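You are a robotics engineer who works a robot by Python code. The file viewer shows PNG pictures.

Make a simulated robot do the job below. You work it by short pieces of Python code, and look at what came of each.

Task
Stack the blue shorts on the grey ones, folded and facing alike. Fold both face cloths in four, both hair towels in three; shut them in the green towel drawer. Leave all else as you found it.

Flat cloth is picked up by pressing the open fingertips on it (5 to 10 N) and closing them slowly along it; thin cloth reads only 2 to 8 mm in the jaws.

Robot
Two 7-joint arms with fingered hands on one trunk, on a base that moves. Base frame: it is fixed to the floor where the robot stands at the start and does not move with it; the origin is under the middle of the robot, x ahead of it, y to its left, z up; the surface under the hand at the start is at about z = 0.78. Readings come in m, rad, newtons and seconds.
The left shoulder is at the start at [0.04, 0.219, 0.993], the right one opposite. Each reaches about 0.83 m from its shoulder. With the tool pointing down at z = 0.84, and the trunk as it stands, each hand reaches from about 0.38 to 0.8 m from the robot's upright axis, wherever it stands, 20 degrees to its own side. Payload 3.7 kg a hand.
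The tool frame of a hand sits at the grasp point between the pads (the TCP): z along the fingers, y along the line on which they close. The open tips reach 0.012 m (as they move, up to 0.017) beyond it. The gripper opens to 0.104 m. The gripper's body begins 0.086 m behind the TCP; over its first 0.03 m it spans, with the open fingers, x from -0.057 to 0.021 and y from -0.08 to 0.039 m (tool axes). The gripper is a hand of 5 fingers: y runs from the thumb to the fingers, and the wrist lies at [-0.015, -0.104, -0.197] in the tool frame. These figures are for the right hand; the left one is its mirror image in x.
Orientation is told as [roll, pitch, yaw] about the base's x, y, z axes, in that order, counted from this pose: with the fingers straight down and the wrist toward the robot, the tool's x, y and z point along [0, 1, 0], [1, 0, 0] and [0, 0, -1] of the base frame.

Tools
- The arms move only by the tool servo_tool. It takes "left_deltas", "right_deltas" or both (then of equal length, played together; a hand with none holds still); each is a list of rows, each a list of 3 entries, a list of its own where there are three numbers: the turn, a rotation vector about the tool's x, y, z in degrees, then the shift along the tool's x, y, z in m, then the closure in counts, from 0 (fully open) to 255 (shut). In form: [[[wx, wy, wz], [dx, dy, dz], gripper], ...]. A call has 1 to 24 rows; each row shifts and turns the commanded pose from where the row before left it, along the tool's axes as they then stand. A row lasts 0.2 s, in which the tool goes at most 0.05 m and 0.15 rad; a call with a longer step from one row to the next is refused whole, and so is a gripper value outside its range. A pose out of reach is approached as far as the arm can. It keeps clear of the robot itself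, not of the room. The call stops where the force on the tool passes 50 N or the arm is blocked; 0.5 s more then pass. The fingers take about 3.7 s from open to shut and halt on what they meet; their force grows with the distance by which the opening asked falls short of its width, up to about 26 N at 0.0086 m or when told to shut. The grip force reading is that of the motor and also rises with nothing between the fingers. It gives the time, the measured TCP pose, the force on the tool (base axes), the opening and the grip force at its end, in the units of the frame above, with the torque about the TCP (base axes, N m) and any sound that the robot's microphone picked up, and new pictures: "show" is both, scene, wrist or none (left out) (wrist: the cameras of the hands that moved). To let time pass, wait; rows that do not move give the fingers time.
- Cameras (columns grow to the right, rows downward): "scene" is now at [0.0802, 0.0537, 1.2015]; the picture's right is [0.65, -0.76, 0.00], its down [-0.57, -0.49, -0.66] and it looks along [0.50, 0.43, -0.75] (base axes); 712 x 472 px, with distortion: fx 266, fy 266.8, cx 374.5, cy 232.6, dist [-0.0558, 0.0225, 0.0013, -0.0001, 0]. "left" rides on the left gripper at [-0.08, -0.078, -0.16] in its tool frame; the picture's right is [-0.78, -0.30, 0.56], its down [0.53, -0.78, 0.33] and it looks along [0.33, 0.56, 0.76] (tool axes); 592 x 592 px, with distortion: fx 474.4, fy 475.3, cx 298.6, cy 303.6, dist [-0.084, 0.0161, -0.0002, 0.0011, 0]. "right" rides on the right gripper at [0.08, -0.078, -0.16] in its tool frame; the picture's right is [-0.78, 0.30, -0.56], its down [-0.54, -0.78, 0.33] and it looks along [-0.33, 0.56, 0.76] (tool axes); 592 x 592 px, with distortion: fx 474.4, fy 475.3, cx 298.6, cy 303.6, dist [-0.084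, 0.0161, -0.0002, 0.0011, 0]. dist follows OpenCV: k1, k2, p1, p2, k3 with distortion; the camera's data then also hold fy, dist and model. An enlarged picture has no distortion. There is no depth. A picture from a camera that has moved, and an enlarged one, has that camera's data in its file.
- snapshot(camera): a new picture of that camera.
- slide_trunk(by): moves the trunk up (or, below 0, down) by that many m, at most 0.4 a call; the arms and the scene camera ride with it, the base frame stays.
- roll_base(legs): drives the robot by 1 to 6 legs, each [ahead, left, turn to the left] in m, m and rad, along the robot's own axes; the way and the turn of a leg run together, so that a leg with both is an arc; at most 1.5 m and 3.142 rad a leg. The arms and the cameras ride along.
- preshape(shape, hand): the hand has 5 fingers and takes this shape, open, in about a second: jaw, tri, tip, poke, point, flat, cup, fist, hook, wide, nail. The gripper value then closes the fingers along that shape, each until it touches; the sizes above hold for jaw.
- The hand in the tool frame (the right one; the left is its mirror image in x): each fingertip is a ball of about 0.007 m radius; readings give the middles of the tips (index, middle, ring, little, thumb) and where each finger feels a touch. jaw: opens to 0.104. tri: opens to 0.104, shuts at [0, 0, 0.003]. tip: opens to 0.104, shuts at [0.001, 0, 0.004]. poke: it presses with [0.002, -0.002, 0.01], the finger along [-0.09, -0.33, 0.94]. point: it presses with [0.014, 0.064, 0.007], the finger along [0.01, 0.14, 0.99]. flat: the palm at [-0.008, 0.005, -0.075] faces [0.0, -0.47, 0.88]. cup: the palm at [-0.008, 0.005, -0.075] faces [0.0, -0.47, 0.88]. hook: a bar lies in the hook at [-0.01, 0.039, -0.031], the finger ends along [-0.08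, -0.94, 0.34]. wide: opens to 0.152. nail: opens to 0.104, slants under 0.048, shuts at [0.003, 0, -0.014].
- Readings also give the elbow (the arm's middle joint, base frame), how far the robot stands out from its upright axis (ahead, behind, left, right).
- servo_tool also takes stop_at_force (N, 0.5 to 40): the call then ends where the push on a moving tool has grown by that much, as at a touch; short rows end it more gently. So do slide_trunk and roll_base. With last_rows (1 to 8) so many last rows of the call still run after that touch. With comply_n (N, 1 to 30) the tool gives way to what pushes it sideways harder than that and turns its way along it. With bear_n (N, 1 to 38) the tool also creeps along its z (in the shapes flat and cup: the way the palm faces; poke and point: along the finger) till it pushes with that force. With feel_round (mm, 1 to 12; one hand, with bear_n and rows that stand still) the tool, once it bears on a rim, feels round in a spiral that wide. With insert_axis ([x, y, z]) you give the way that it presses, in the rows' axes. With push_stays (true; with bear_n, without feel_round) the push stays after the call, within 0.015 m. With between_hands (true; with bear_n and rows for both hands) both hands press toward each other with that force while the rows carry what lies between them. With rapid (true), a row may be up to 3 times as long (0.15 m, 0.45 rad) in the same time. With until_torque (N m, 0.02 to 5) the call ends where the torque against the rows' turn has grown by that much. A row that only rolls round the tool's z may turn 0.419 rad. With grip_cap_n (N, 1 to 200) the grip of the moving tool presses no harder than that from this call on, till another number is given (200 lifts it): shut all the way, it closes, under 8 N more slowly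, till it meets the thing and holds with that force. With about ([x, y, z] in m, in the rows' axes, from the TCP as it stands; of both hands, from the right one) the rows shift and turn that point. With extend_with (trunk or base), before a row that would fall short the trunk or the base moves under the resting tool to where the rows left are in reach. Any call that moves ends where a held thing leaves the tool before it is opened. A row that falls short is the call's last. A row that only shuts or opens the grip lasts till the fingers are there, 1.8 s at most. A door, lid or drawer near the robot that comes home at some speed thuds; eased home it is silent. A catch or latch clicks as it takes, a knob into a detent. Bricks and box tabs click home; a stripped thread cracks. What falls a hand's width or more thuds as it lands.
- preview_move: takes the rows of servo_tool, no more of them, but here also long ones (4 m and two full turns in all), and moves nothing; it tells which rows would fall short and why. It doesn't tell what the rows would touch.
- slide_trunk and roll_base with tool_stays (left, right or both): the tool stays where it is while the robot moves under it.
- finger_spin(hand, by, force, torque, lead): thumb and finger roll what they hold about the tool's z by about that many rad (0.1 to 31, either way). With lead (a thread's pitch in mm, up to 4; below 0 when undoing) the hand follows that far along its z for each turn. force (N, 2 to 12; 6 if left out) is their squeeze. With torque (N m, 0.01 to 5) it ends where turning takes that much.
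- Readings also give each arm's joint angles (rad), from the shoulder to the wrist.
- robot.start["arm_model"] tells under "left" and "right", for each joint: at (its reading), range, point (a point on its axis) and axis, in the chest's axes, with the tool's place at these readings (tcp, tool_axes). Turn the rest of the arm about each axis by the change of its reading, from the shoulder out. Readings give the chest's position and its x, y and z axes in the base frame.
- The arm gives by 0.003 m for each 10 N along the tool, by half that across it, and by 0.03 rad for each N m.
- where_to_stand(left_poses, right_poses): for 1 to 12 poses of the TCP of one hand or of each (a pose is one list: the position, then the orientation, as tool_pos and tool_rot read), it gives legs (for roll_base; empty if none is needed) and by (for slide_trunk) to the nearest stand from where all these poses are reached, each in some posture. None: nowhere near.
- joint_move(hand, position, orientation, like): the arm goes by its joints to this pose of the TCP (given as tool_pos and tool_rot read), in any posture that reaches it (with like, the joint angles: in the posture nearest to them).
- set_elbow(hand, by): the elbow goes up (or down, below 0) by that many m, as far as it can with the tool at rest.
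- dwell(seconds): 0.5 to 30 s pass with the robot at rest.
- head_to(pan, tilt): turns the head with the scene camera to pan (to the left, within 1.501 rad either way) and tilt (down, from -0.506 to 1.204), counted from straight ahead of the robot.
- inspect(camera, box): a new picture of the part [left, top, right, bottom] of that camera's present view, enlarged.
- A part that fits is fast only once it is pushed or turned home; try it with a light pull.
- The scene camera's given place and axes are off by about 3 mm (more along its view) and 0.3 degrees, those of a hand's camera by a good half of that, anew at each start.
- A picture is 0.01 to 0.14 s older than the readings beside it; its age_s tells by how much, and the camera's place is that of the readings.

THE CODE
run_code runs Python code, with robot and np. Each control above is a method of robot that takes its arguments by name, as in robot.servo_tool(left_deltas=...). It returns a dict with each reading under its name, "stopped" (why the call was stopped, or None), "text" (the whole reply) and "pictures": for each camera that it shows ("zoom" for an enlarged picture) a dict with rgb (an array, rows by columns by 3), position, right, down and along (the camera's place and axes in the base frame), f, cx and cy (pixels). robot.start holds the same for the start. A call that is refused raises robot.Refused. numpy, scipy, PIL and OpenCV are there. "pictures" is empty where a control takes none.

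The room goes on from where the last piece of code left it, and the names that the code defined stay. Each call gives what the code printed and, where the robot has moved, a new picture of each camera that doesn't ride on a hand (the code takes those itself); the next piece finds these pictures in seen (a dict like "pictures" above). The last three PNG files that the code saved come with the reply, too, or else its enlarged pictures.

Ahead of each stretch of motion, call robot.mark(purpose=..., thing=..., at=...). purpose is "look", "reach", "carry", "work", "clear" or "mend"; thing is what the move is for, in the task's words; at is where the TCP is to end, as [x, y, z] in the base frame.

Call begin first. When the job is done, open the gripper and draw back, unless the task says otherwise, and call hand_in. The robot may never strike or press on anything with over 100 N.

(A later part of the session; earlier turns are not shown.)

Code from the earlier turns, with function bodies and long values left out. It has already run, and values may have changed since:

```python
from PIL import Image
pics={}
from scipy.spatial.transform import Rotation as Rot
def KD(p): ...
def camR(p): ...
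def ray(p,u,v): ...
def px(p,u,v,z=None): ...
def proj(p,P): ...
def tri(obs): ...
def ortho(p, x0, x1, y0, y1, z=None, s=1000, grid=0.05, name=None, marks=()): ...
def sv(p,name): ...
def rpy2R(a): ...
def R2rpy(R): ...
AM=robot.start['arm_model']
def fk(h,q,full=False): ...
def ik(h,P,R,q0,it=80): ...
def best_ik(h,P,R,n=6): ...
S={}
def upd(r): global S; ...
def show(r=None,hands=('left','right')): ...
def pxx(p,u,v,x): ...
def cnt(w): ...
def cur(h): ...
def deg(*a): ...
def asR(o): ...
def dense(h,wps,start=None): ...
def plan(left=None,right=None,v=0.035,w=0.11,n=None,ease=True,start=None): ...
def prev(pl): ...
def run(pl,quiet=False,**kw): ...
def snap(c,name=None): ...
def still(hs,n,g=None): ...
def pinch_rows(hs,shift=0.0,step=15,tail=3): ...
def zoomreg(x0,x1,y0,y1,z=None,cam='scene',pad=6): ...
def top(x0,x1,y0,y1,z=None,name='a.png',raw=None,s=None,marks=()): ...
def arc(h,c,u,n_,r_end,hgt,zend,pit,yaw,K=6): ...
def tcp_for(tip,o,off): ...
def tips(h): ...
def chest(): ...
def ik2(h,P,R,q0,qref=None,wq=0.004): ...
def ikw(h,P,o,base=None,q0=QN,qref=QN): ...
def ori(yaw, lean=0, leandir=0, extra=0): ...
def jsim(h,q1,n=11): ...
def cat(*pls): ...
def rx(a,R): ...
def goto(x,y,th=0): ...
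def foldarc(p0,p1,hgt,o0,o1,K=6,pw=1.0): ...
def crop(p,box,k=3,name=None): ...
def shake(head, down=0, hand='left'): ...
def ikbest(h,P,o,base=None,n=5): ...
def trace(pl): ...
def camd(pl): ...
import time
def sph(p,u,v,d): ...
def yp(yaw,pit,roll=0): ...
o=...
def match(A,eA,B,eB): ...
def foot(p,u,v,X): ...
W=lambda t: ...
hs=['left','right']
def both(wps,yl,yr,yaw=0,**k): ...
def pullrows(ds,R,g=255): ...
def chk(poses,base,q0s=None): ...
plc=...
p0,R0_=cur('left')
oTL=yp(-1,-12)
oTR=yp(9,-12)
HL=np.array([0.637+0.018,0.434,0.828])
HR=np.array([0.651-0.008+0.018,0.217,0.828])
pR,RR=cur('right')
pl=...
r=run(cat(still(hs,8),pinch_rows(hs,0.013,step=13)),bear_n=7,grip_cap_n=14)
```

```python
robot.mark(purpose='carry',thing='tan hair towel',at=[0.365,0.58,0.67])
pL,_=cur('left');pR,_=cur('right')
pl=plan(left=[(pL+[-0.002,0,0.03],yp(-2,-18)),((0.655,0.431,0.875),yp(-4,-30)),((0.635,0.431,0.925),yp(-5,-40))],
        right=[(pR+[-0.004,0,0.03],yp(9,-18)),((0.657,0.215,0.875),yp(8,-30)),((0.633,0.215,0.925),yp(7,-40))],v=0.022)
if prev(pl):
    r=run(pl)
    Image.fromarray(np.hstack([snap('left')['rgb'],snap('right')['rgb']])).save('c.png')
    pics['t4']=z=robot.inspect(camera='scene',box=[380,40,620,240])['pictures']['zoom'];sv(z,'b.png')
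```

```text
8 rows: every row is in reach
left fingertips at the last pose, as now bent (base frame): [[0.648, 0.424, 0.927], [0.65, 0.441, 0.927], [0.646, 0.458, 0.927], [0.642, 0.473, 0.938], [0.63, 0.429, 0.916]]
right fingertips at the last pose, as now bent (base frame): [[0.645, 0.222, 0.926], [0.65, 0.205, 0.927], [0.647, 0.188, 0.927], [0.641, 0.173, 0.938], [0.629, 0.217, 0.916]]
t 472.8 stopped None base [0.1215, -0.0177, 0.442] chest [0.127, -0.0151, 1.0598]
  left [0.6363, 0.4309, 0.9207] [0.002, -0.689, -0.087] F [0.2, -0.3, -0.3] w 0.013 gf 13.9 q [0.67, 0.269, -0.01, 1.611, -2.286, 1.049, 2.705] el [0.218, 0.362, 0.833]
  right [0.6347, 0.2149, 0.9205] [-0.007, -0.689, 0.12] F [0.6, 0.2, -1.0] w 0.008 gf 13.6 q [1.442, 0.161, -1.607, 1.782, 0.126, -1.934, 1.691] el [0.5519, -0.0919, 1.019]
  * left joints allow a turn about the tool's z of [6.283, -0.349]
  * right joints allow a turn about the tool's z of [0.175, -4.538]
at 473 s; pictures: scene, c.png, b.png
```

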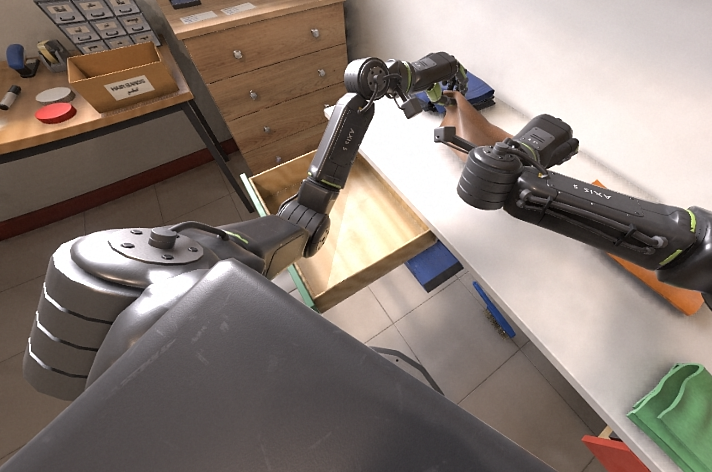

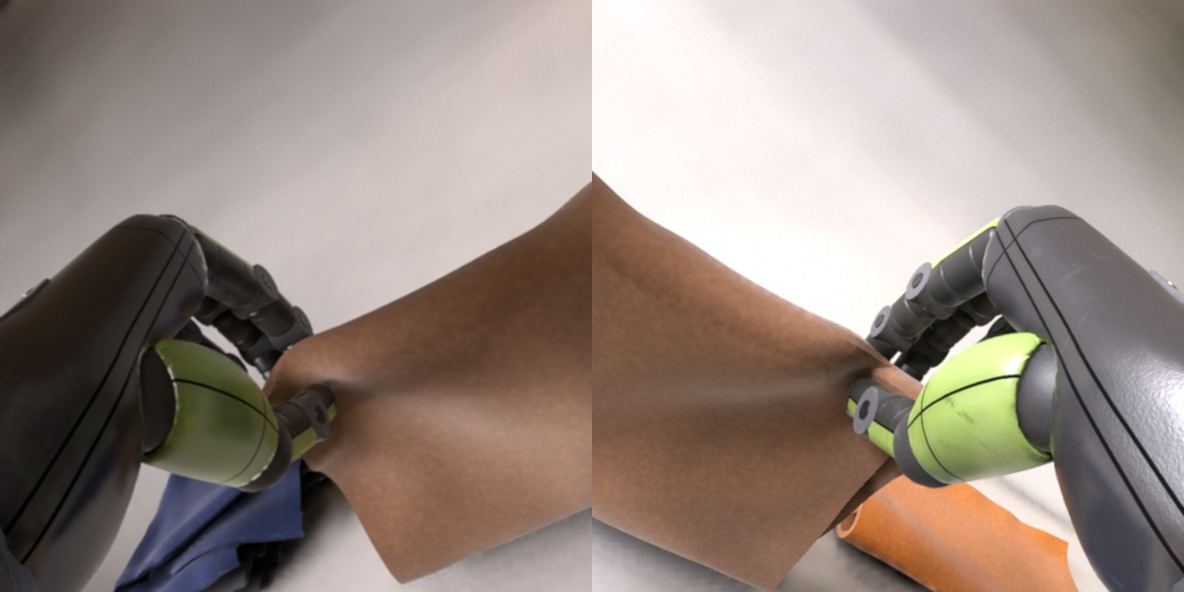

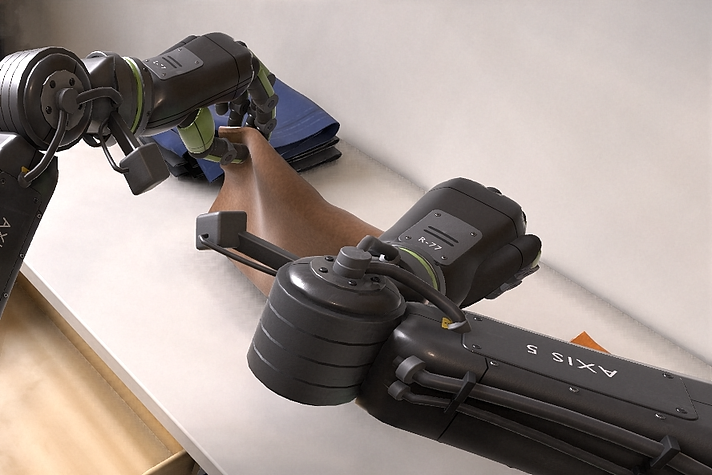

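```python
print(tri([(snap('left'),402,583),(z,206,243)]) )
def gopath(pts):
    b=np.array(S['robot x, y, heading']);legs=[]
    for x,y,th in pts:
        c_,s_=np.cos(b[2]),np.sin(b[2]);dx,dy=x-b[0],y-b[1]
        legs.append([float(c_*dx+s_*dy),float(-s_*dx+c_*dy),float(th-b[2])]);b=np.array([x,y,th])
    r=upd(robot.roll_base(legs=legs));show(r);return r
th=S['robot x, y, heading'][2]
r=gopath([(-0.01,0.05,th),(-0.08,0.135,th)])
pics['d4']=robot.head_to(pan=0.2,tilt=1.0)['pictures']['scene'];sv(pics['d4'],'a.png')
Image.fromarray(np.hstack([snap('left')['rgb'],snap('right')['rgb']])).save('c.png')
```

```text
(array([0.682, 0.484, 0.76 ]), [0.0029385392797601937, 0.002938539279760163])
t 476.4 stopped None base [-0.0757, 0.1339, 0.444] chest [-0.0742, 0.1371, 1.06]
  left [0.4344, 0.584, 0.9207] [-0.005, -0.693, -0.082] F [0.2, -0.3, -0.3] w 0.013 gf 14.0 q [0.668, 0.269, -0.009, 1.611, -2.283, 1.045, 2.704] el [0.0162, 0.513, 0.833]
  right [0.4331, 0.3676, 0.9207] [-0.009, -0.689, 0.122] F [0.2, 0.3, -0.7] w 0.0083 gf 13.9 q [1.442, 0.161, -1.607, 1.782, 0.126, -1.934, 1.691] el [0.351, 0.0601, 1.019]
at 478 s; pictures: scene, a.png, c.png
```

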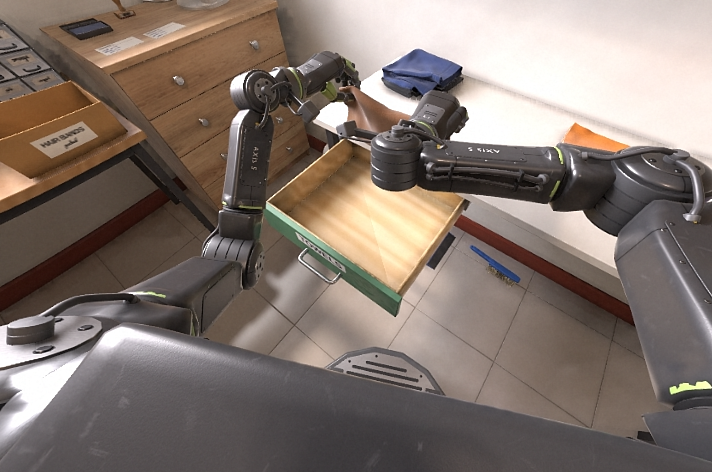

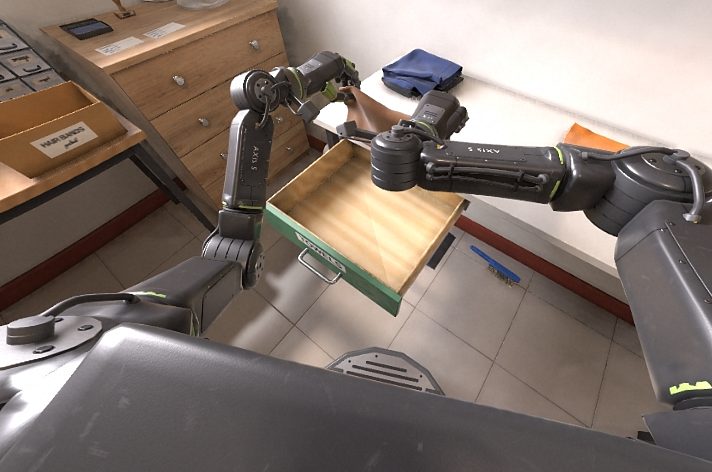

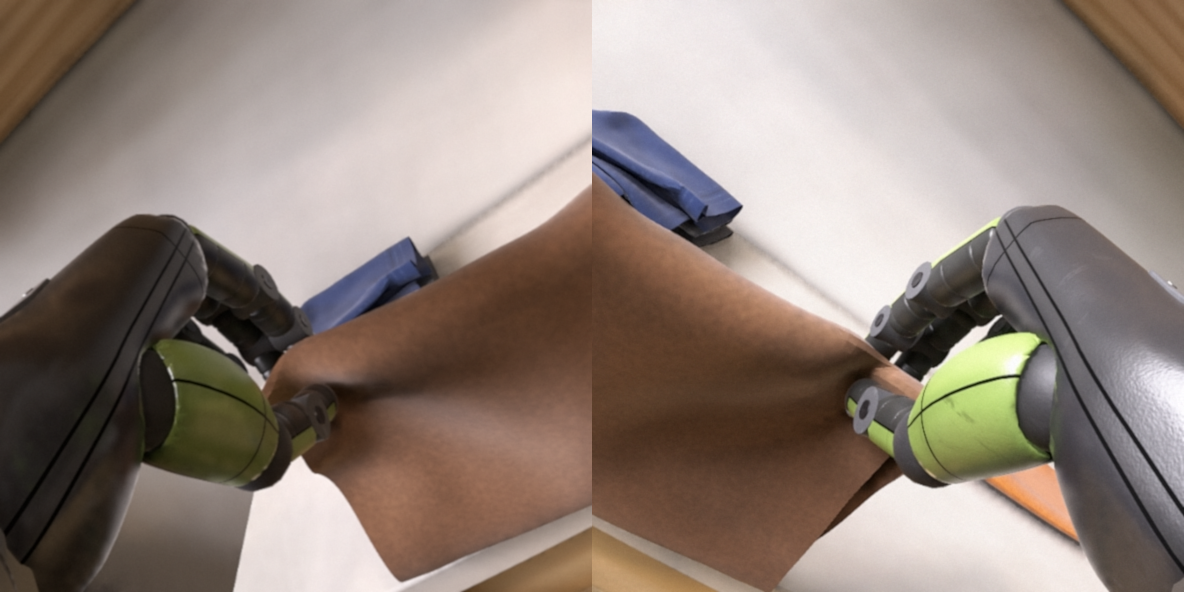

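```python
def pyy(p,u,v,y):
    w=ray(p,u,v);o=np.array(p['position']);return o+w*(y-o[1])/w[1]
Lp=snap('left');Rp=snap('right')
for y in (0.605,0.612,0.62): X=pyy(Lp,402,583,y);print(X.round(3),np.hypot(*(X-cur('left')[0])[[0,2]]).round(3))
for y in (0.33,0.338,0.345): X=pyy(Rp,186,589,y);print(X.round(3),np.hypot(*(X-cur('right')[0])[[0,2]]).round(3))
YL,YR=0.579,0.363
def both2(wps,**k):
    return plan(left=[((x,YL,z),yp(-5,pt)) for x,z,pt in wps],right=[((x-0.002,YR,z),yp(7,pt)) for x,z,pt in wps],**k)
wps=[(0.39,0.905,-42),(0.385,0.85,-42),(0.42,0.785,-42),(0.41,0.745,-38),(0.38,0.70,-28),(0.362,0.668,-20)]
for h,Y,yw in (('left',YL,-5),('right',YR,7)):
    q=np.array(S[h+'_joint angles'])
    for x,z,pt in wps:
        q,e,el=ikw(h,(x,Y,z),yp(yw,pt),q0=q,qref=q);print(h,round(e,3),q.round(2),el.round(3))
prev(both2(wps))
```

```text
[0.424 0.605 0.819] 0.102
[0.437 0.612 0.805] 0.115
[0.451 0.62  0.789] 0.132
[0.45  0.33  0.782] 0.139
[0.435 0.338 0.8  ] 0.121
[0.422 0.345 0.815] 0.107
left 0.0 [ 0.5   0.3   0.07  1.77 -2.21  1.03  2.68] [-0.026  0.506  0.805]
left 0.0 [ 0.39  0.28  0.08  1.73 -2.15  0.93  2.54] [-0.049  0.489  0.787]
left 0.0 [ 0.41  0.22  0.04  1.49 -2.06  0.78  2.31] [-0.034  0.473  0.784]
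left 0.0 [ 0.38  0.23  0.02  1.45 -2.07  0.78  2.28] [-0.043  0.471  0.78 ]
left 0.0 [ 0.33  0.26  0.    1.46 -2.21  0.86  2.39] [-0.058  0.474  0.777]
left 0.0 [ 0.33  0.27 -0.03  1.44 -2.31  0.93  2.47] [-0.061  0.477  0.778]
right 0.0 [ 1.75  0.01 -1.99  1.86  0.5  -1.96  2.16] [0.332 0.103 1.108]
right 0.0 [ 1.64 -0.04 -2.08  1.8   0.44 -1.96  2.24] [0.329 0.117 1.073]
right 0.0 [ 1.53 -0.04 -2.2   1.63  0.34 -1.82  2.29] [0.329 0.115 1.034]
right 0.0 [ 1.45 -0.05 -2.21  1.58  0.34 -1.77  2.31] [0.324 0.117 1.011]
right 0.0 [ 1.38 -0.05 -2.17  1.56  0.41 -1.69  2.3 ] [0.32  0.115 0.989]
right 0.0 [ 1.33 -0.04 -2.14  1.53  0.47 -1.6   2.27] [0.319 0.111 0.976]
11 rows: every row is in reach
left fingertips at the last pose, as now bent (base frame): [[0.378, 0.572, 0.67], [0.378, 0.588, 0.67], [0.374, 0.605, 0.67], [0.372, 0.62, 0.683], [0.358, 0.577, 0.665]]
right fingertips at the last pose, as now bent (base frame): [[0.374, 0.371, 0.668], [0.376, 0.353, 0.668], [0.371, 0.336, 0.67], [0.369, 0.321, 0.682], [0.355, 0.365, 0.665]]
at 479 s; pictures: scene
```

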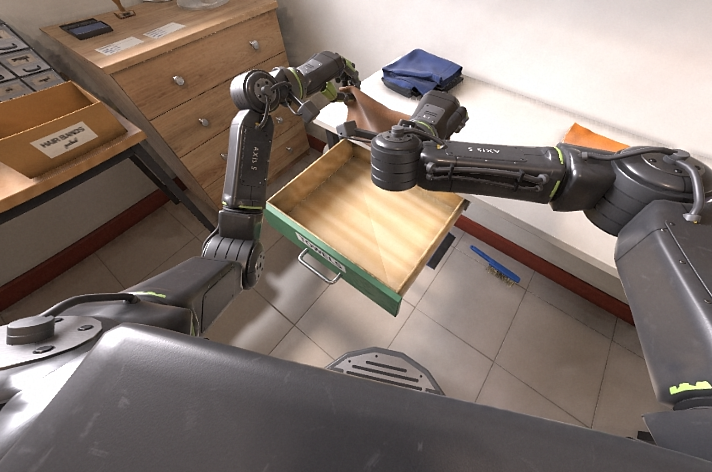

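```python
pl=both2([(0.405,0.905,-42),(0.405,0.85,-42),(0.426,0.785,-42)],v=0.022)
if prev(pl):
    r=run(pl)
    time.sleep(0.5)
    Lp=snap('left');Rp=snap('right');pics['p1l']=Lp;pics['p1r']=Rp
    Image.fromarray(np.hstack([Lp['rgb'],Rp['rgb']])).save('c.png')
    pics['p1']=z=robot.inspect(camera='scene',box=[255,110,495,290])['pictures']['zoom'];sv(z,'b.png')
```

```text
9 rows: every row is in reach
left fingertips at the last pose, as now bent (base frame): [[0.44, 0.572, 0.792], [0.44, 0.588, 0.792], [0.437, 0.605, 0.791], [0.43, 0.62, 0.801], [0.423, 0.577, 0.78]]
right fingertips at the last pose, as now bent (base frame): [[0.437, 0.37, 0.79], [0.439, 0.352, 0.79], [0.433, 0.335, 0.79], [0.428, 0.32, 0.799], [0.42, 0.365, 0.78]]
t 481.1 stopped None base [-0.0757, 0.134, 0.444] chest [-0.074, 0.1364, 1.0599]
  left [0.4265, 0.5782, 0.7851] [0.003, -0.733, -0.093] F [0.2, -0.3, -0.4] w 0.013 gf 13.9 q [0.426, 0.223, 0.014, 1.471, -2.065, 0.766, 2.313] el [-0.032, 0.4758, 0.7869]
  right [0.4242, 0.363, 0.7848] [0.002, -0.735, 0.122] F [0.4, 0.1, -0.6] w 0.0083 gf 13.8 q [1.286, 0.099, -1.911, 1.634, -0.005, -1.861, 1.993] el [0.334, 0.0721, 0.965]
  * left joints allow a turn about the tool's z of [4.887, -0.524]
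  * right joints allow a turn about the tool's z of [0.349, -1.92]
at 482 s; pictures: scene, c.png, b.png
```

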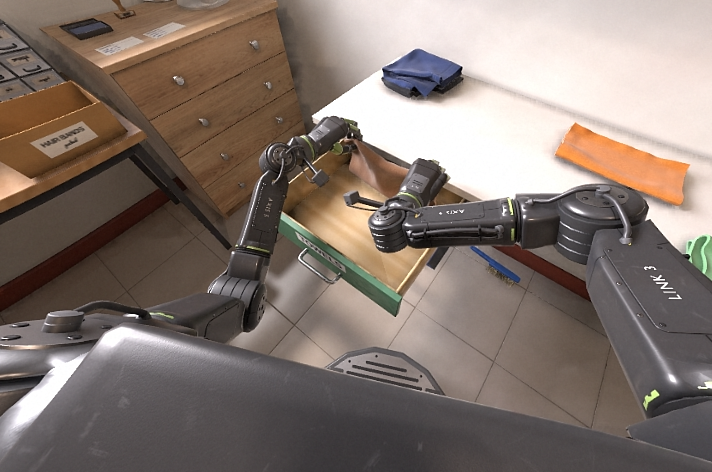

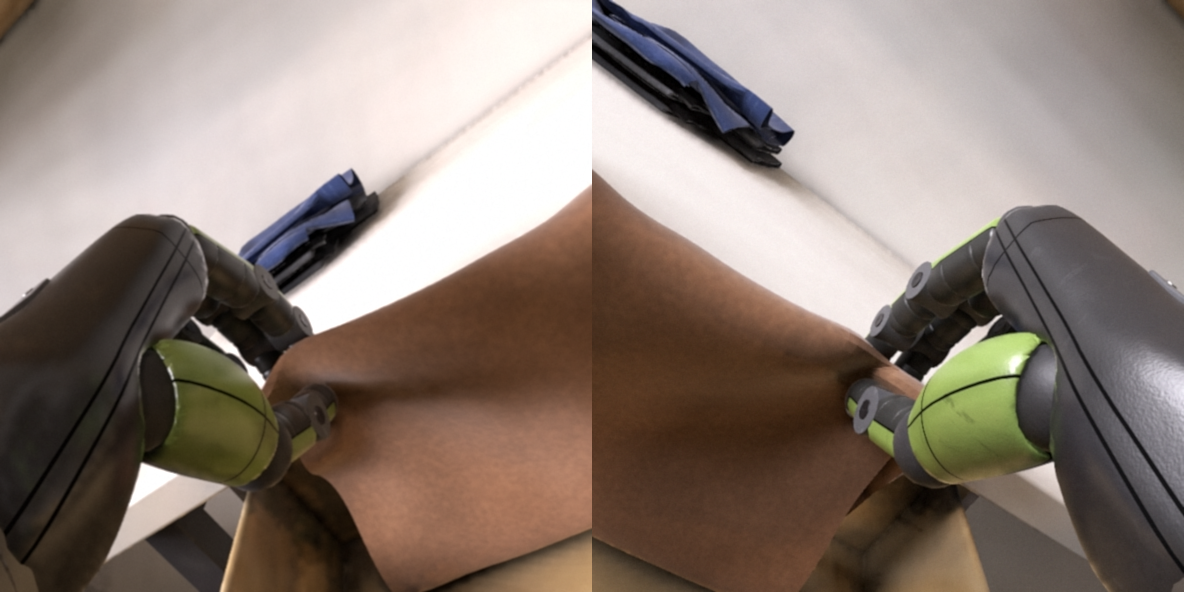

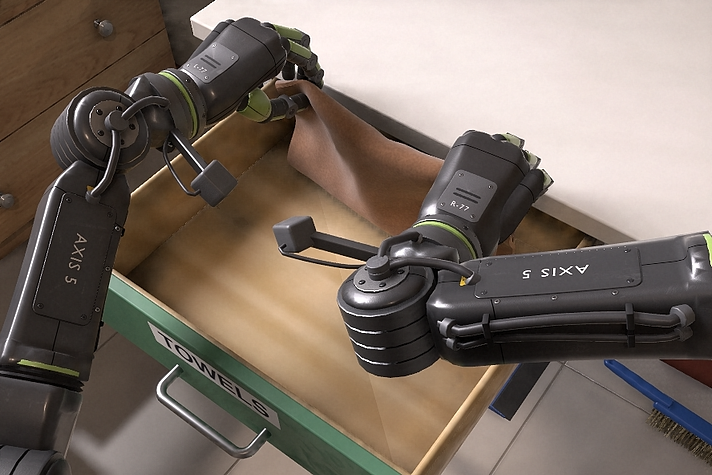

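```python
print('corner',tri([(z,287,161),(Lp,397,597)]))
print('floor back-left corner',tri([(pics['d3'],443,119),(Lp,345,552)]))
print('floor back-right corner (right cam)',[px(Rp,868-592,553,zz).round(3).tolist() for zz in (0.635,0.645,0.655)],[px(Lp,345,552,zz).round(3).tolist() for zz in (0.635,0.645,0.655)])
print('floor front-left',tri([(pics['d3'],226,211),(z,133,280)]))
print(z['position'],pics['d3']['position'])
```

```text
corner (array([0.447, 0.623, 0.654]), [0.0037202386448719916, 0.003720238644872148])
floor back-left corner (array([0.503, 0.661, 0.646]), [0.002309972136216125, 0.0023099721362162757])
floor back-right corner (right cam) [[0.524, 0.256, 0.635], [0.511, 0.264, 0.645], [0.498, 0.272, 0.655]] [[0.513, 0.667, 0.635], [0.501, 0.659, 0.645], [0.489, 0.652, 0.655]]
floor front-left (array([0.181, 0.58 , 0.737]), [0.0017739896737124048, 0.0017739896737124859])
[0.    0.187 1.257] [0.181 0.052 1.258]
at 482 s; pictures: none, as the robot has not moved
```

```python
pl=both2([(0.42,0.775,-42),(0.395,0.765,-39),(0.36,0.742,-32),(0.337,0.71,-22),(0.326,0.682,-17),(0.325,0.668,-15)],v=0.018)
if prev(pl):
    r=run(pl)
    Lp=snap('left');Rp=snap('right')
    Image.fromarray(np.hstack([Lp['rgb'],Rp['rgb']])).save('c.png')
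    pics['p2']=z=robot.inspect(camera='scene',box=[255,110,495,290])['pictures']['zoom'];sv(z,'b.png')
    ortho(Lp,0.26,0.53,0.44,0.69,z=0.658,s=2600,grid=0.02,name='a.png')
```

```text
11 rows: every row is in reach
left fingertips at the last pose, as now bent (base frame): [[0.34, 0.572, 0.668], [0.341, 0.588, 0.669], [0.337, 0.606, 0.67], [0.335, 0.62, 0.682], [0.32, 0.577, 0.666]]
right fingertips at the last pose, as now bent (base frame): [[0.336, 0.37, 0.667], [0.338, 0.353, 0.667], [0.333, 0.336, 0.67], [0.333, 0.321, 0.682], [0.317, 0.365, 0.666]]
t 484.4 stopped None base [-0.0757, 0.134, 0.444] chest [-0.0761, 0.1352, 1.0596]
  left [0.3244, 0.5781, 0.6723] [-0.004, -0.265, -0.084] F [-1.1, -0.3, 7.9] w 0.0105 gf 13.6 q [0.272, 0.328, -0.028, 1.578, -2.353, 1.042, 2.581] el [-0.0859, 0.4842, 0.776]
  right [0.3224, 0.3637, 0.6728] [0.005, -0.264, 0.117] F [-0.1, 1.0, 8.6] w 0.008 gf 14.1 q [1.07, 0.052, -1.785, 1.604, 0.225, -1.758, 1.99] el [0.3032, 0.0749, 0.904]
  * left joints allow a turn about the tool's z of [5.236, -0.349]
  * right joints allow a turn about the tool's z of [1.396, -1.92]
at 484 s; pictures: scene, c.png, b.png, a.png
```

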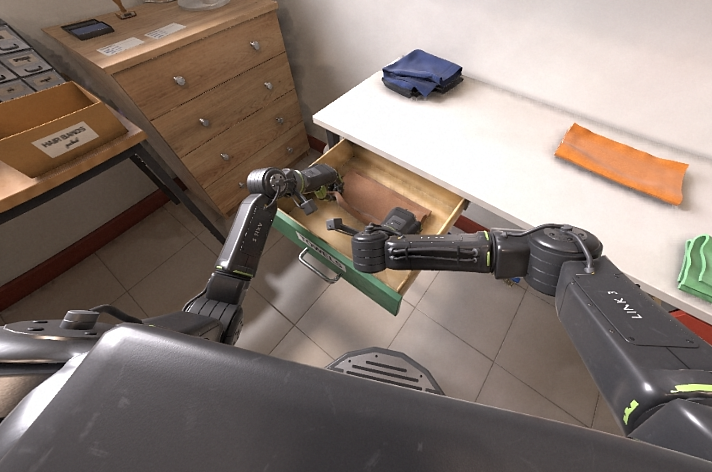

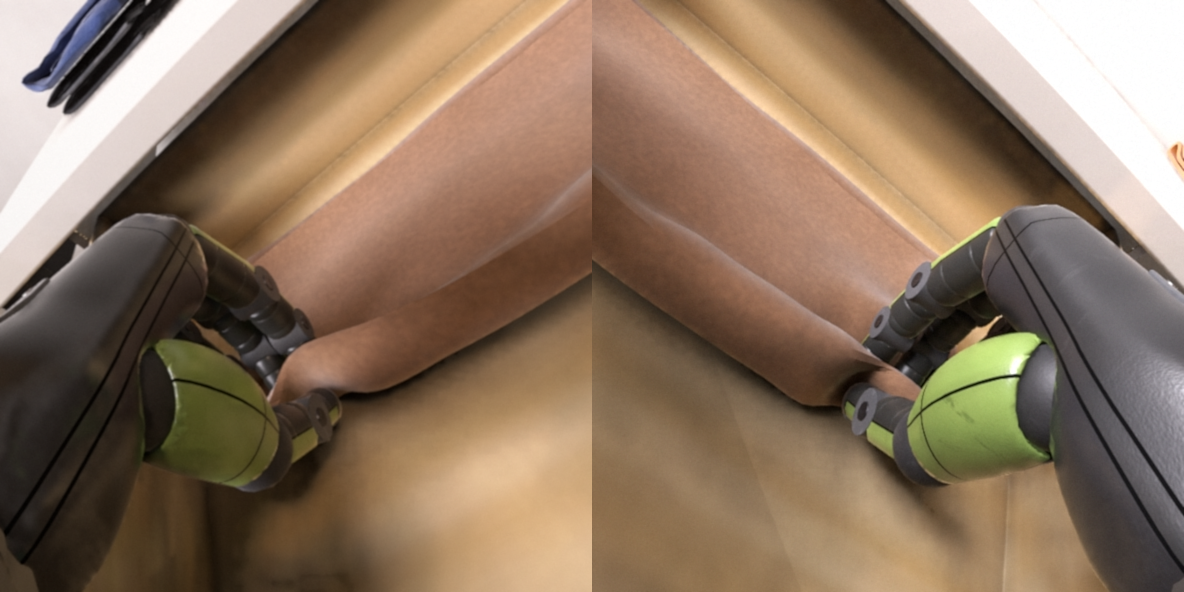

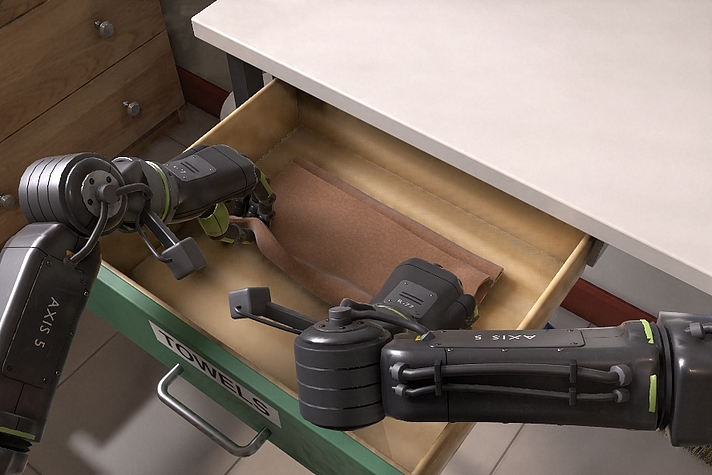

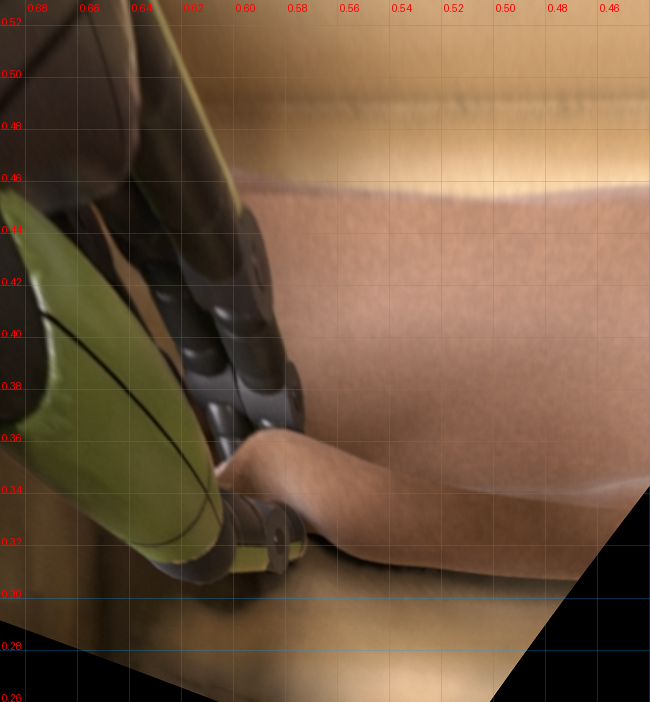

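```python
pl=both2([(0.33,0.677,-16),(0.358,0.677,-17)],v=0.012)
r=run(pl)
Lp=snap('left');Rp=snap('right')
Image.fromarray(np.hstack([Lp['rgb'],Rp['rgb']])).save('c.png')
ortho(Lp,0.26,0.53,0.44,0.69,z=0.668,s=2600,grid=0.02,name='a.png')
sv(robot.inspect(camera='scene',box=[305,130,465,250])['pictures']['zoom'],'b.png')
```

```text
t 485.9 stopped None base [-0.0757, 0.134, 0.444] chest [-0.0752, 0.1358, 1.0609]
  left [0.3582, 0.5795, 0.6742] [0.0, -0.29, -0.084] F [-0.9, -1.3, 2.8] w 0.0097 gf 13.1 q [0.358, 0.288, -0.056, 1.466, -2.363, 0.997, 2.55] el [-0.0581, 0.4839, 0.783]
  right [0.3555, 0.363, 0.6742] [0.0, -0.293, 0.129] F [-1.3, 1.0, 3.4] w 0.008 gf 14.0 q [1.101, 0.087, -1.799, 1.566, 0.213, -1.684, 1.97] el [0.312, 0.0671, 0.9141]
  * left joints allow a turn about the tool's z of [1.745, -0.349]
  * right joints allow a turn about the tool's z of [1.571, -1.745]
at 486 s; pictures: scene, c.png, a.png, b.png
```

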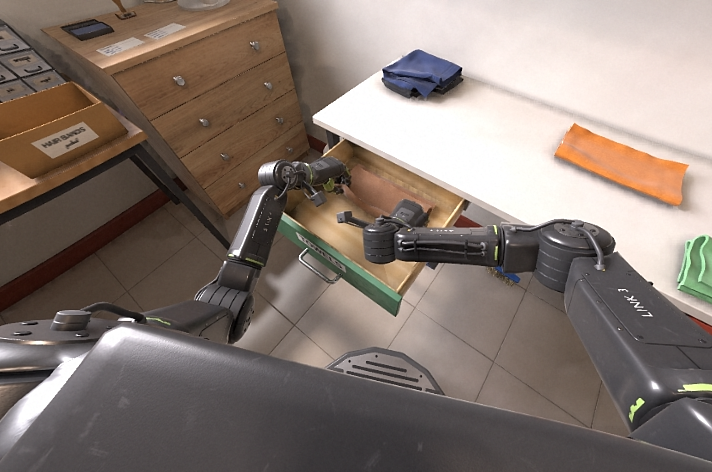

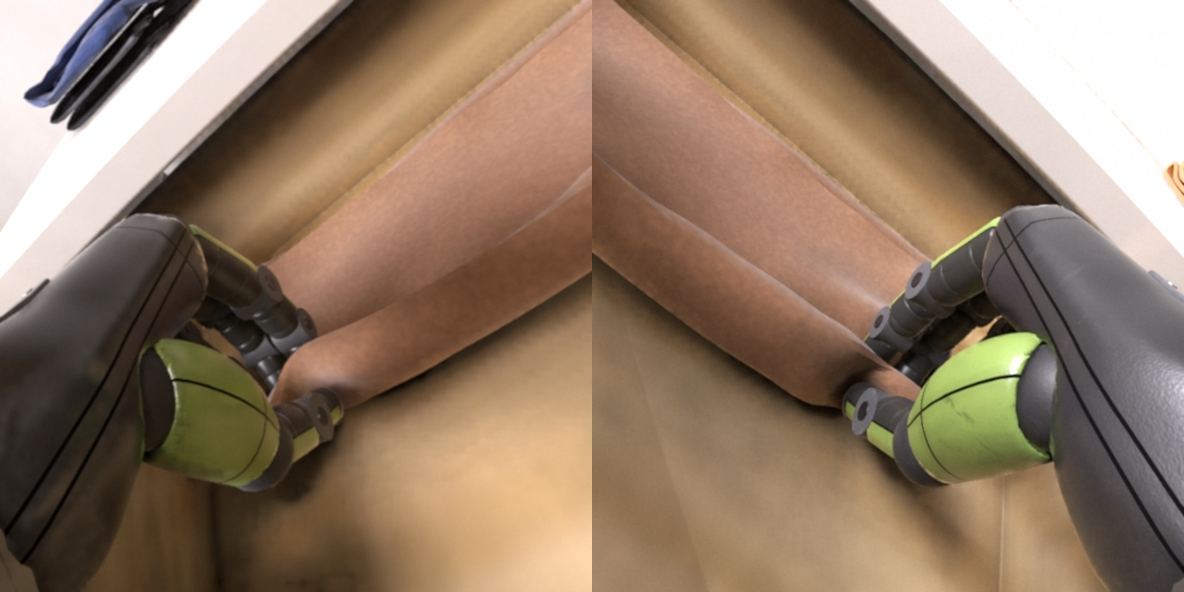

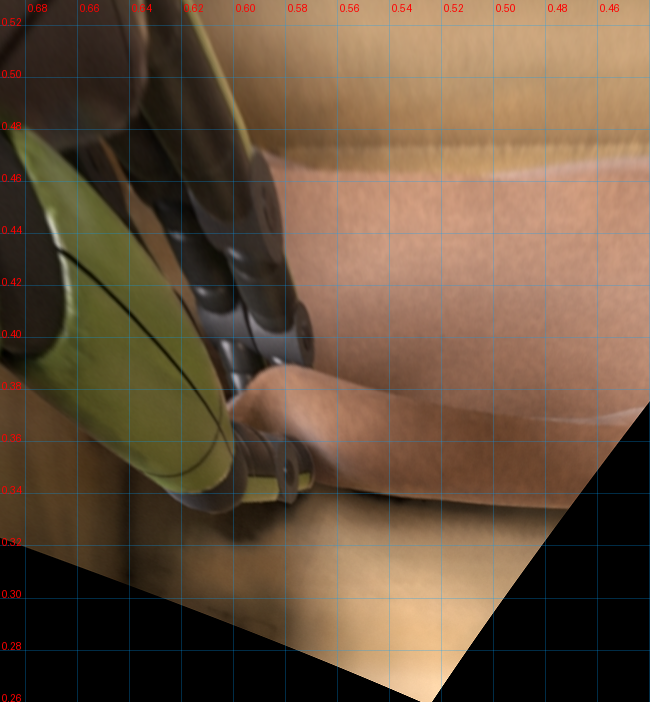

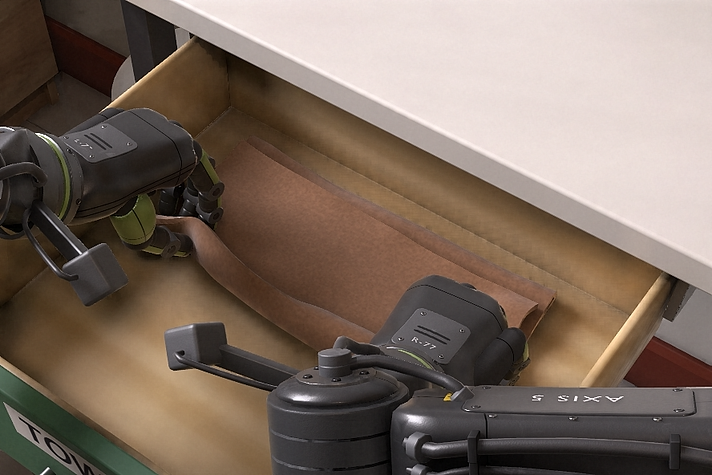

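```python
r=run(both2([(0.369,0.678,-17)],n=2),quiet=True)
robot.mark(purpose='clear',thing='tan hair towel',at=[0.34,0.579,0.73])
def both3(wps,g,**k):
    return plan(left=[((x,YL,z),yp(-5,pt),g) for x,z,pt in wps],right=[((x-0.002,YR,z),yp(7,pt),g) for x,z,pt in wps],**k)
r=run(both3([(0.352,0.686,-17)],cnt(0.045),n=9,ease=False),quiet=True)
r=run(both3([(0.342,0.70,-17),(0.338,0.735,-17)],cnt(0.045),v=0.02))
Lp=snap('left');Rp=snap('right')
Image.fromarray(np.hstack([Lp['rgb'],Rp['rgb']])).save('c.png')
sv(robot.inspect(camera='scene',box=[305,130,465,250])['pictures']['zoom'],'b.png')
```

```text
t 490.3 stopped None base [-0.0757, 0.134, 0.444] chest [-0.0743, 0.1366, 1.0598]
  left [0.3389, 0.5788, 0.7349] [0.002, -0.297, -0.092] F [0.1, -0.2, -0.2] w 0.0437 gf 0.1 q [0.354, 0.351, -0.031, 1.67, -2.36, 1.15, 2.679] el [-0.0688, 0.5, 0.7879]
  right [0.3364, 0.3622, 0.7346] [-0.002, -0.298, 0.121] F [0.9, 1.1, -0.6] w 0.0435 gf 0.0 q [1.171, 0.084, -1.723, 1.724, 0.279, -1.859, 1.934] el [0.3209, 0.0729, 0.934]
  * left joints allow a turn about the tool's z of [6.283, -0.349]
  * right joints allow a turn about the tool's z of [1.222, -1.745]
at 490 s; pictures: scene, c.png, b.png
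```

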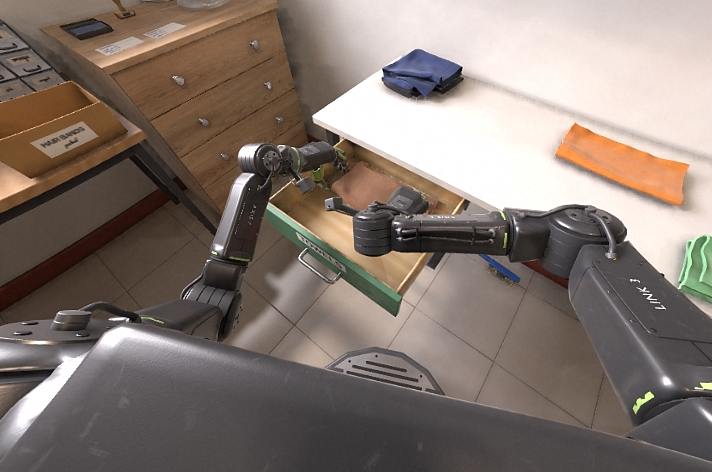

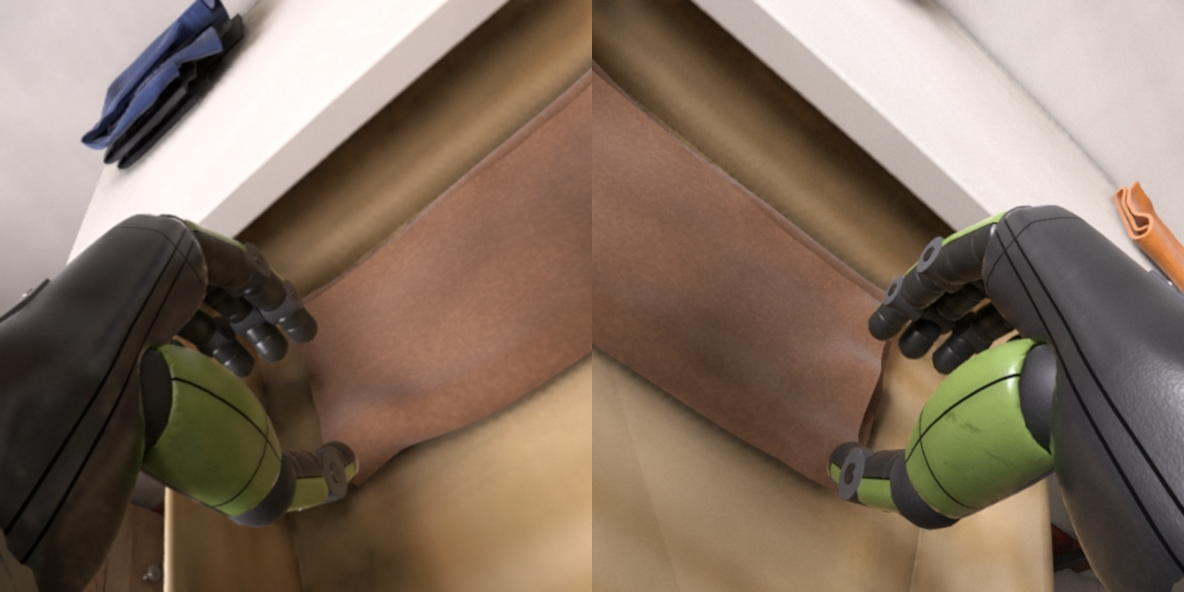

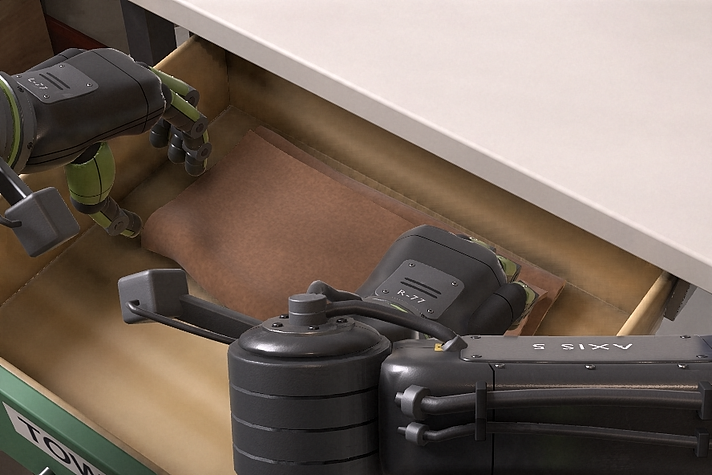

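```python
def to_old(P,o,newb):
    b=np.array(S['robot x, y, heading']);d=b[2]-newb[2];Rz=Rot.from_euler('z',d).as_matrix()
    return Rz@(np.array(P,float)-[newb[0],newb[1],0])+[b[0],b[1],0],Rz@asR(o)
nb=(0.10,-0.03,np.radians(10))
oTL=yp(-4,-12);oTR=yp(6,-12)
HL=np.array([0.722,0.108,0.875]);HR=np.array([0.718,-0.112,0.875])
PL,OL=to_old(HL,oTL,nb);PR,OR=to_old(HR,oTR,nb);print(PL,PR)
pl=plan(left=[((0.345,0.575,0.81),yp(-3,-17)),((0.41,0.51,0.868),yp(4,-14)),(PL,OL)],right=[((0.345,0.355,0.81),yp(9,-17)),((0.44,0.29,0.868),yp(15,-14)),(PR,OR)])
print(camd(pl))
if prev(pl):
    robot.mark(purpose='reach',thing='orange hair towel',at=[0.722,0.108,0.80])
    r=run(pl)
    pics['p3']=top(0.14,0.54,0.24,0.70,0.672,'a.png',raw='b.png')
```

```text
[0.487 0.433 0.875] [0.542 0.219 0.875]
[0.083 0.083 0.084 0.087 0.087 0.087 0.085 0.085 0.084 0.082 0.081 0.08 ]
11 rows: left hand would fall short: row 8, 9, 10, 11 (row 8: joint 5, 7 at its end (1 is at the shoulder); short by 0.03 m and 0.052 rad; another posture of the arm reaches the last pose; with extend_with the robot looks for a place from which the rows are in reach)
left fingertips at the last pose, as now bent (base frame): [[0.517, 0.433, 0.877], [0.514, 0.45, 0.877], [0.51, 0.467, 0.881], [0.506, 0.48, 0.893], [0.459, 0.428, 0.866]]
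right fingertips at the last pose, as now bent (base frame): [[0.567, 0.236, 0.876], [0.574, 0.221, 0.876], [0.58, 0.206, 0.88], [0.585, 0.191, 0.892], [0.516, 0.208, 0.865]]
at 490 s; pictures: scene
```

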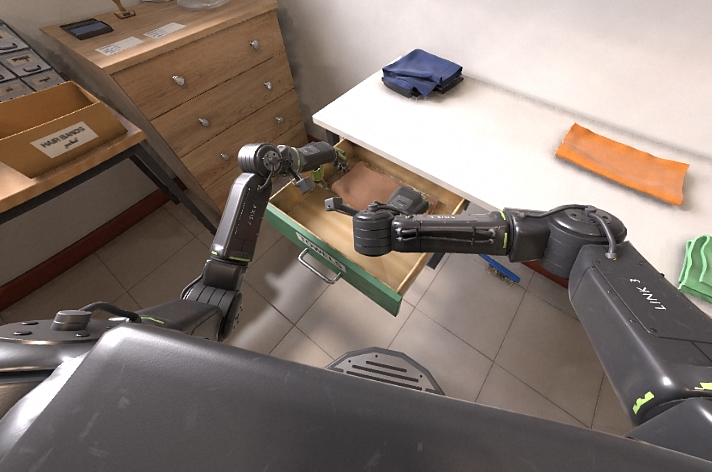

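```python
rgL=np.array(AM['left']['range'])
def chk2(h,poses,base,q0):
    q=np.array(q0,float);out=[]
    for P,o in poses:
        q,e,el=ikw(h,P,o,base,q0=q,qref=q);out.append((round(float(e),3),round(float(np.min(np.minimum(q-rgL[:,0],rgL[:,1]-q))),2),round(float(el[2]),2)))
    return out
qL=[0.785,0.23,-0.197,1.318,-2.557,1.232,2.848];qR=[1.307,0.246,-1.51,1.581,0.456,-1.597,1.6]
for b in [(0.10,-0.03,10),(0.08,-0.03,0),(0.08,-0.08,0),(0.10,-0.14,0),(0.10,-0.14,10),(0.13,-0.22,10),(0.13,-0.22,20),(0.17,-0.30,25)]:
    base=(b[0],b[1],np.radians(b[2]),1.06)
    print(b,chk2('left',[((0.722,0.108,0.86),yp(-4,-20)),((0.722,0.108,0.82),yp(-4,-12)),((0.735,0.108,0.792),yp(-4,-12)),((0.70,0.108,0.92),yp(-5,-40))],base,qL),
      chk2('right',[((0.718,-0.112,0.86),yp(6,-20)),((0.73,-0.112,0.792),yp(6,-12)),((0.70,-0.112,0.92),yp(7,-40))],base,qR))
```

```text
(0.1, -0.03, 10) [(0.061, 0.05, 0.83), (0.063, 0.05, 0.84), (0.059, 0.05, 0.84), (0.048, 0.05, 0.8)] [(0.0, 0.62, 1.01), (0.0, 0.81, 1.0), (0.0, 0.39, 1.0)]
(0.08, -0.03, 0) [(0.061, 0.05, 0.82), (0.064, 0.05, 0.83), (0.06, 0.05, 0.83), (0.048, 0.05, 0.79)] [(0.0, 0.89, 1.01), (0.0, 0.85, 0.99), (0.0, 0.63, 0.99)]
(0.08, -0.08, 0) [(0.044, 0.05, 0.82), (0.046, 0.05, 0.83), (0.043, 0.05, 0.83), (0.029, 0.05, 0.79)] [(0.0, 0.79, 1.01), (0.0, 0.72, 0.99), (0.0, 0.7, 0.99)]
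(0.1, -0.14, 0) [(0.022, 0.05, 0.81), (0.025, 0.05, 0.82), (0.023, 0.05, 0.82), (0.006, 0.05, 0.79)] [(0.0, 0.65, 1.01), (0.0, 0.58, 0.99), (0.0, 0.66, 1.0)]
(0.1, -0.14, 10) [(0.023, 0.05, 0.84), (0.025, 0.05, 0.84), (0.022, 0.05, 0.84), (0.008, 0.05, 0.8)] [(0.0, 0.66, 1.01), (0.0, 0.79, 0.99), (0.0, 0.55, 1.0)]
(0.13, -0.22, 10) [(0.0, 0.05, 0.83), (0.0, 0.05, 0.83), (0.0, 0.07, 0.83), (0.0, 0.12, 0.8)] [(0.0, 0.55, 1.01), (0.0, 0.62, 0.98), (0.0, 0.4, 1.01)]
(0.13, -0.22, 20) [(0.0, 0.05, 0.85), (0.0, 0.05, 0.86), (0.0, 0.08, 0.86), (0.0, 0.11, 0.82)] [(0.0, 0.45, 1.01), (0.0, 0.59, 0.98), (0.0, 0.29, 1.01)]
(0.17, -0.3, 25) [(0.0, 0.15, 0.86), (0.0, 0.15, 0.87), (0.0, 0.19, 0.87), (0.0, 0.24, 0.83)] [(0.0, 0.29, 1.0), (0.0, 0.44, 0.98), (0.0, 0.11, 1.02)]
at 490 s; pictures: none, as the robot has not moved
```

```python
pl=plan(left=[((0.345,0.575,0.81),yp(-3,-19)),((0.37,0.56,0.86),yp(-1,-24)),((0.39,0.55,0.875),yp(0,-28))],right=[((0.345,0.355,0.81),yp(9,-17)),((0.44,0.29,0.868),yp(15,-14)),(PR,OR)])
if prev(pl):
    robot.mark(purpose='reach',thing='orange hair towel',at=[0.722,0.108,0.80])
    r=run(pl)
    pics['p3']=top(0.14,0.54,0.24,0.70,0.672,'a.png',raw='b.png')
    qt,e,el=ikw('left',PL,OL,q0=np.array([1.1,0.2,-1.2,1.4,0.4,-1.4,1.3]),qref=np.array([1.1,0.2,-1.2,1.4,0.4,-1.4,1.3]));print(qt,e,el)
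    jsim('left',qt)
```

```text
11 rows: every row is in reach
left fingertips at the last pose, as now bent (base frame): [[0.418, 0.544, 0.885], [0.418, 0.561, 0.885], [0.416, 0.578, 0.889], [0.412, 0.592, 0.9], [0.365, 0.55, 0.858]]
right fingertips at the last pose, as now bent (base frame): [[0.567, 0.236, 0.876], [0.574, 0.221, 0.876], [0.58, 0.206, 0.88], [0.585, 0.191, 0.892], [0.516, 0.208, 0.865]]
t 493.5 stopped None base [-0.0757, 0.134, 0.444] chest [-0.0734, 0.135, 1.0601]
  left [0.3897, 0.5503, 0.8749] [0.002, -0.485, 0.0] F [0.1, -0.1, 0.0] w 0.0437 gf 0.1 q [0.546, 0.209, -0.014, 1.833, -2.548, 1.274, 2.89] el [0.0001, 0.486, 0.806]
  right [0.5419, 0.2202, 0.8736] [0.009, -0.211, 0.375] F [0.1, 0.4, -0.7] w 0.0435 gf 0.1 q [1.422, 0.789, -1.422, 1.808, 0.703, -1.243, 1.185] el [0.3582, -0.136, 1.029]
  * left joints allow a turn about the tool's z of [6.283, -0.175]
  * right joints allow a turn about the tool's z of [2.443, -2.793]
[ 1.263  0.35  -1.151  1.466  0.644 -1.209  0.8  ] 7.465210122524286e-05 [0.094 0.556 0.976]
0.0 tcp [0.39  0.548 0.876] wrist [0.205 0.563 1.002] elbow [0.002 0.484 0.806] cam [0.246 0.468 0.981]
0.1 tcp [0.432 0.475 0.948] wrist [0.229 0.543 1.016] elbow [0.016 0.493 0.82 ] cam [0.247 0.44  1.   ]
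0.2 tcp [0.447 0.415 1.021] wrist [0.25  0.522 1.028] elbow [0.03  0.502 0.835] cam [0.251 0.417 1.018]
0.3 tcp [0.45  0.379 1.086] wrist [0.268 0.501 1.038] elbow [0.043 0.511 0.85 ] cam [0.261 0.396 1.038]
0.4 tcp [0.456 0.369 1.133] wrist [0.284 0.481 1.045] elbow [0.054 0.518 0.867] cam [0.276 0.377 1.06 ]
0.5 tcp [0.476 0.378 1.155] wrist [0.297 0.463 1.05 ] elbow [0.064 0.526 0.884] cam [0.296 0.363 1.081]
0.6 tcp [0.506 0.394 1.144] wrist [0.309 0.448 1.053] elbow [0.072 0.533 0.901] cam [0.322 0.352 1.095]
0.7 tcp [0.537 0.41  1.1  ] wrist [0.319 0.435 1.053] elbow [0.08  0.539 0.92 ] cam [0.353 0.344 1.095]
0.8 tcp [0.551 0.421 1.03 ] wrist [0.329 0.425 1.052] elbow [0.086 0.545 0.938] cam [0.381 0.338 1.079]
0.9 tcp [0.536 0.428 0.948] wrist [0.337 0.42  1.049] elbow [0.091 0.551 0.957] cam [0.398 0.334 1.05 ]
1.0 tcp [0.487 0.433 0.875] wrist [0.344 0.419 1.046] elbow [0.094 0.556 0.976] cam [0.396 0.332 1.015]
at 494 s; pictures: scene, a.png, b.png
```

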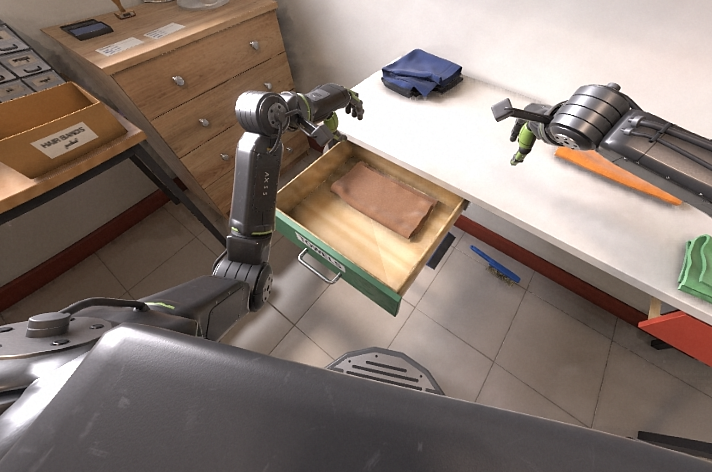

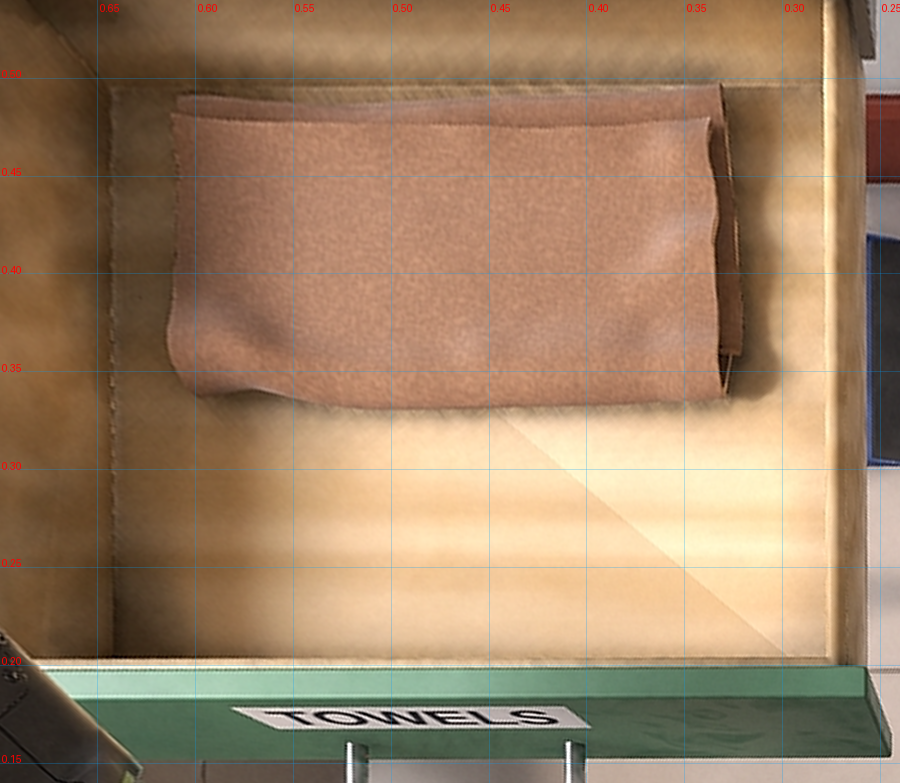

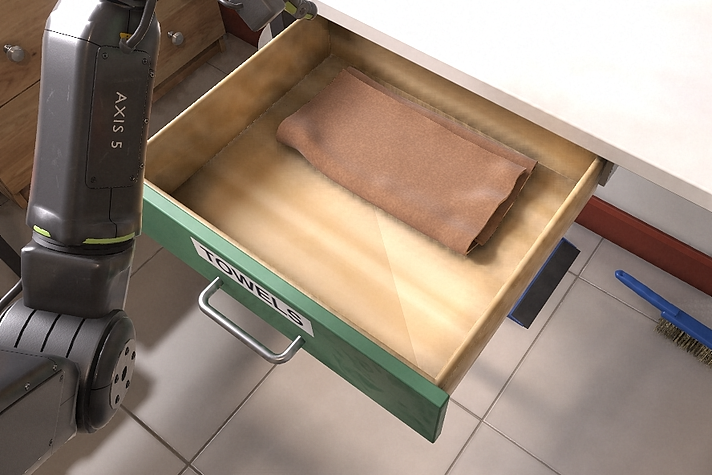

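```python
def jm(h,P,O,like):
    rot=Rot.from_matrix(asR(O)@asR([0,0,0]).T).as_euler('xyz')
    r=upd(robot.joint_move(hand=h,position=[float(v) for v in P],orientation=rot.tolist(),like=[float(v) for v in like]));show(r,[h]);return r
try:
    r=jm('left',PL,OL,qt)
except robot.Refused as e: print('refused',e)
```

```text
t 498.3 stopped None base [-0.0757, 0.134, 0.444] chest [-0.0725, 0.135, 1.0608]
  left [0.4877, 0.4323, 0.875] [0.002, -0.213, 0.197] F [0.1, -0.1, 0.1] w 0.0437 gf 0.0 q [1.271, 0.351, -1.166, 1.471, 0.644, -1.206, 0.812] el [0.0919, 0.5578, 0.979]
at 498 s; pictures: scene
```

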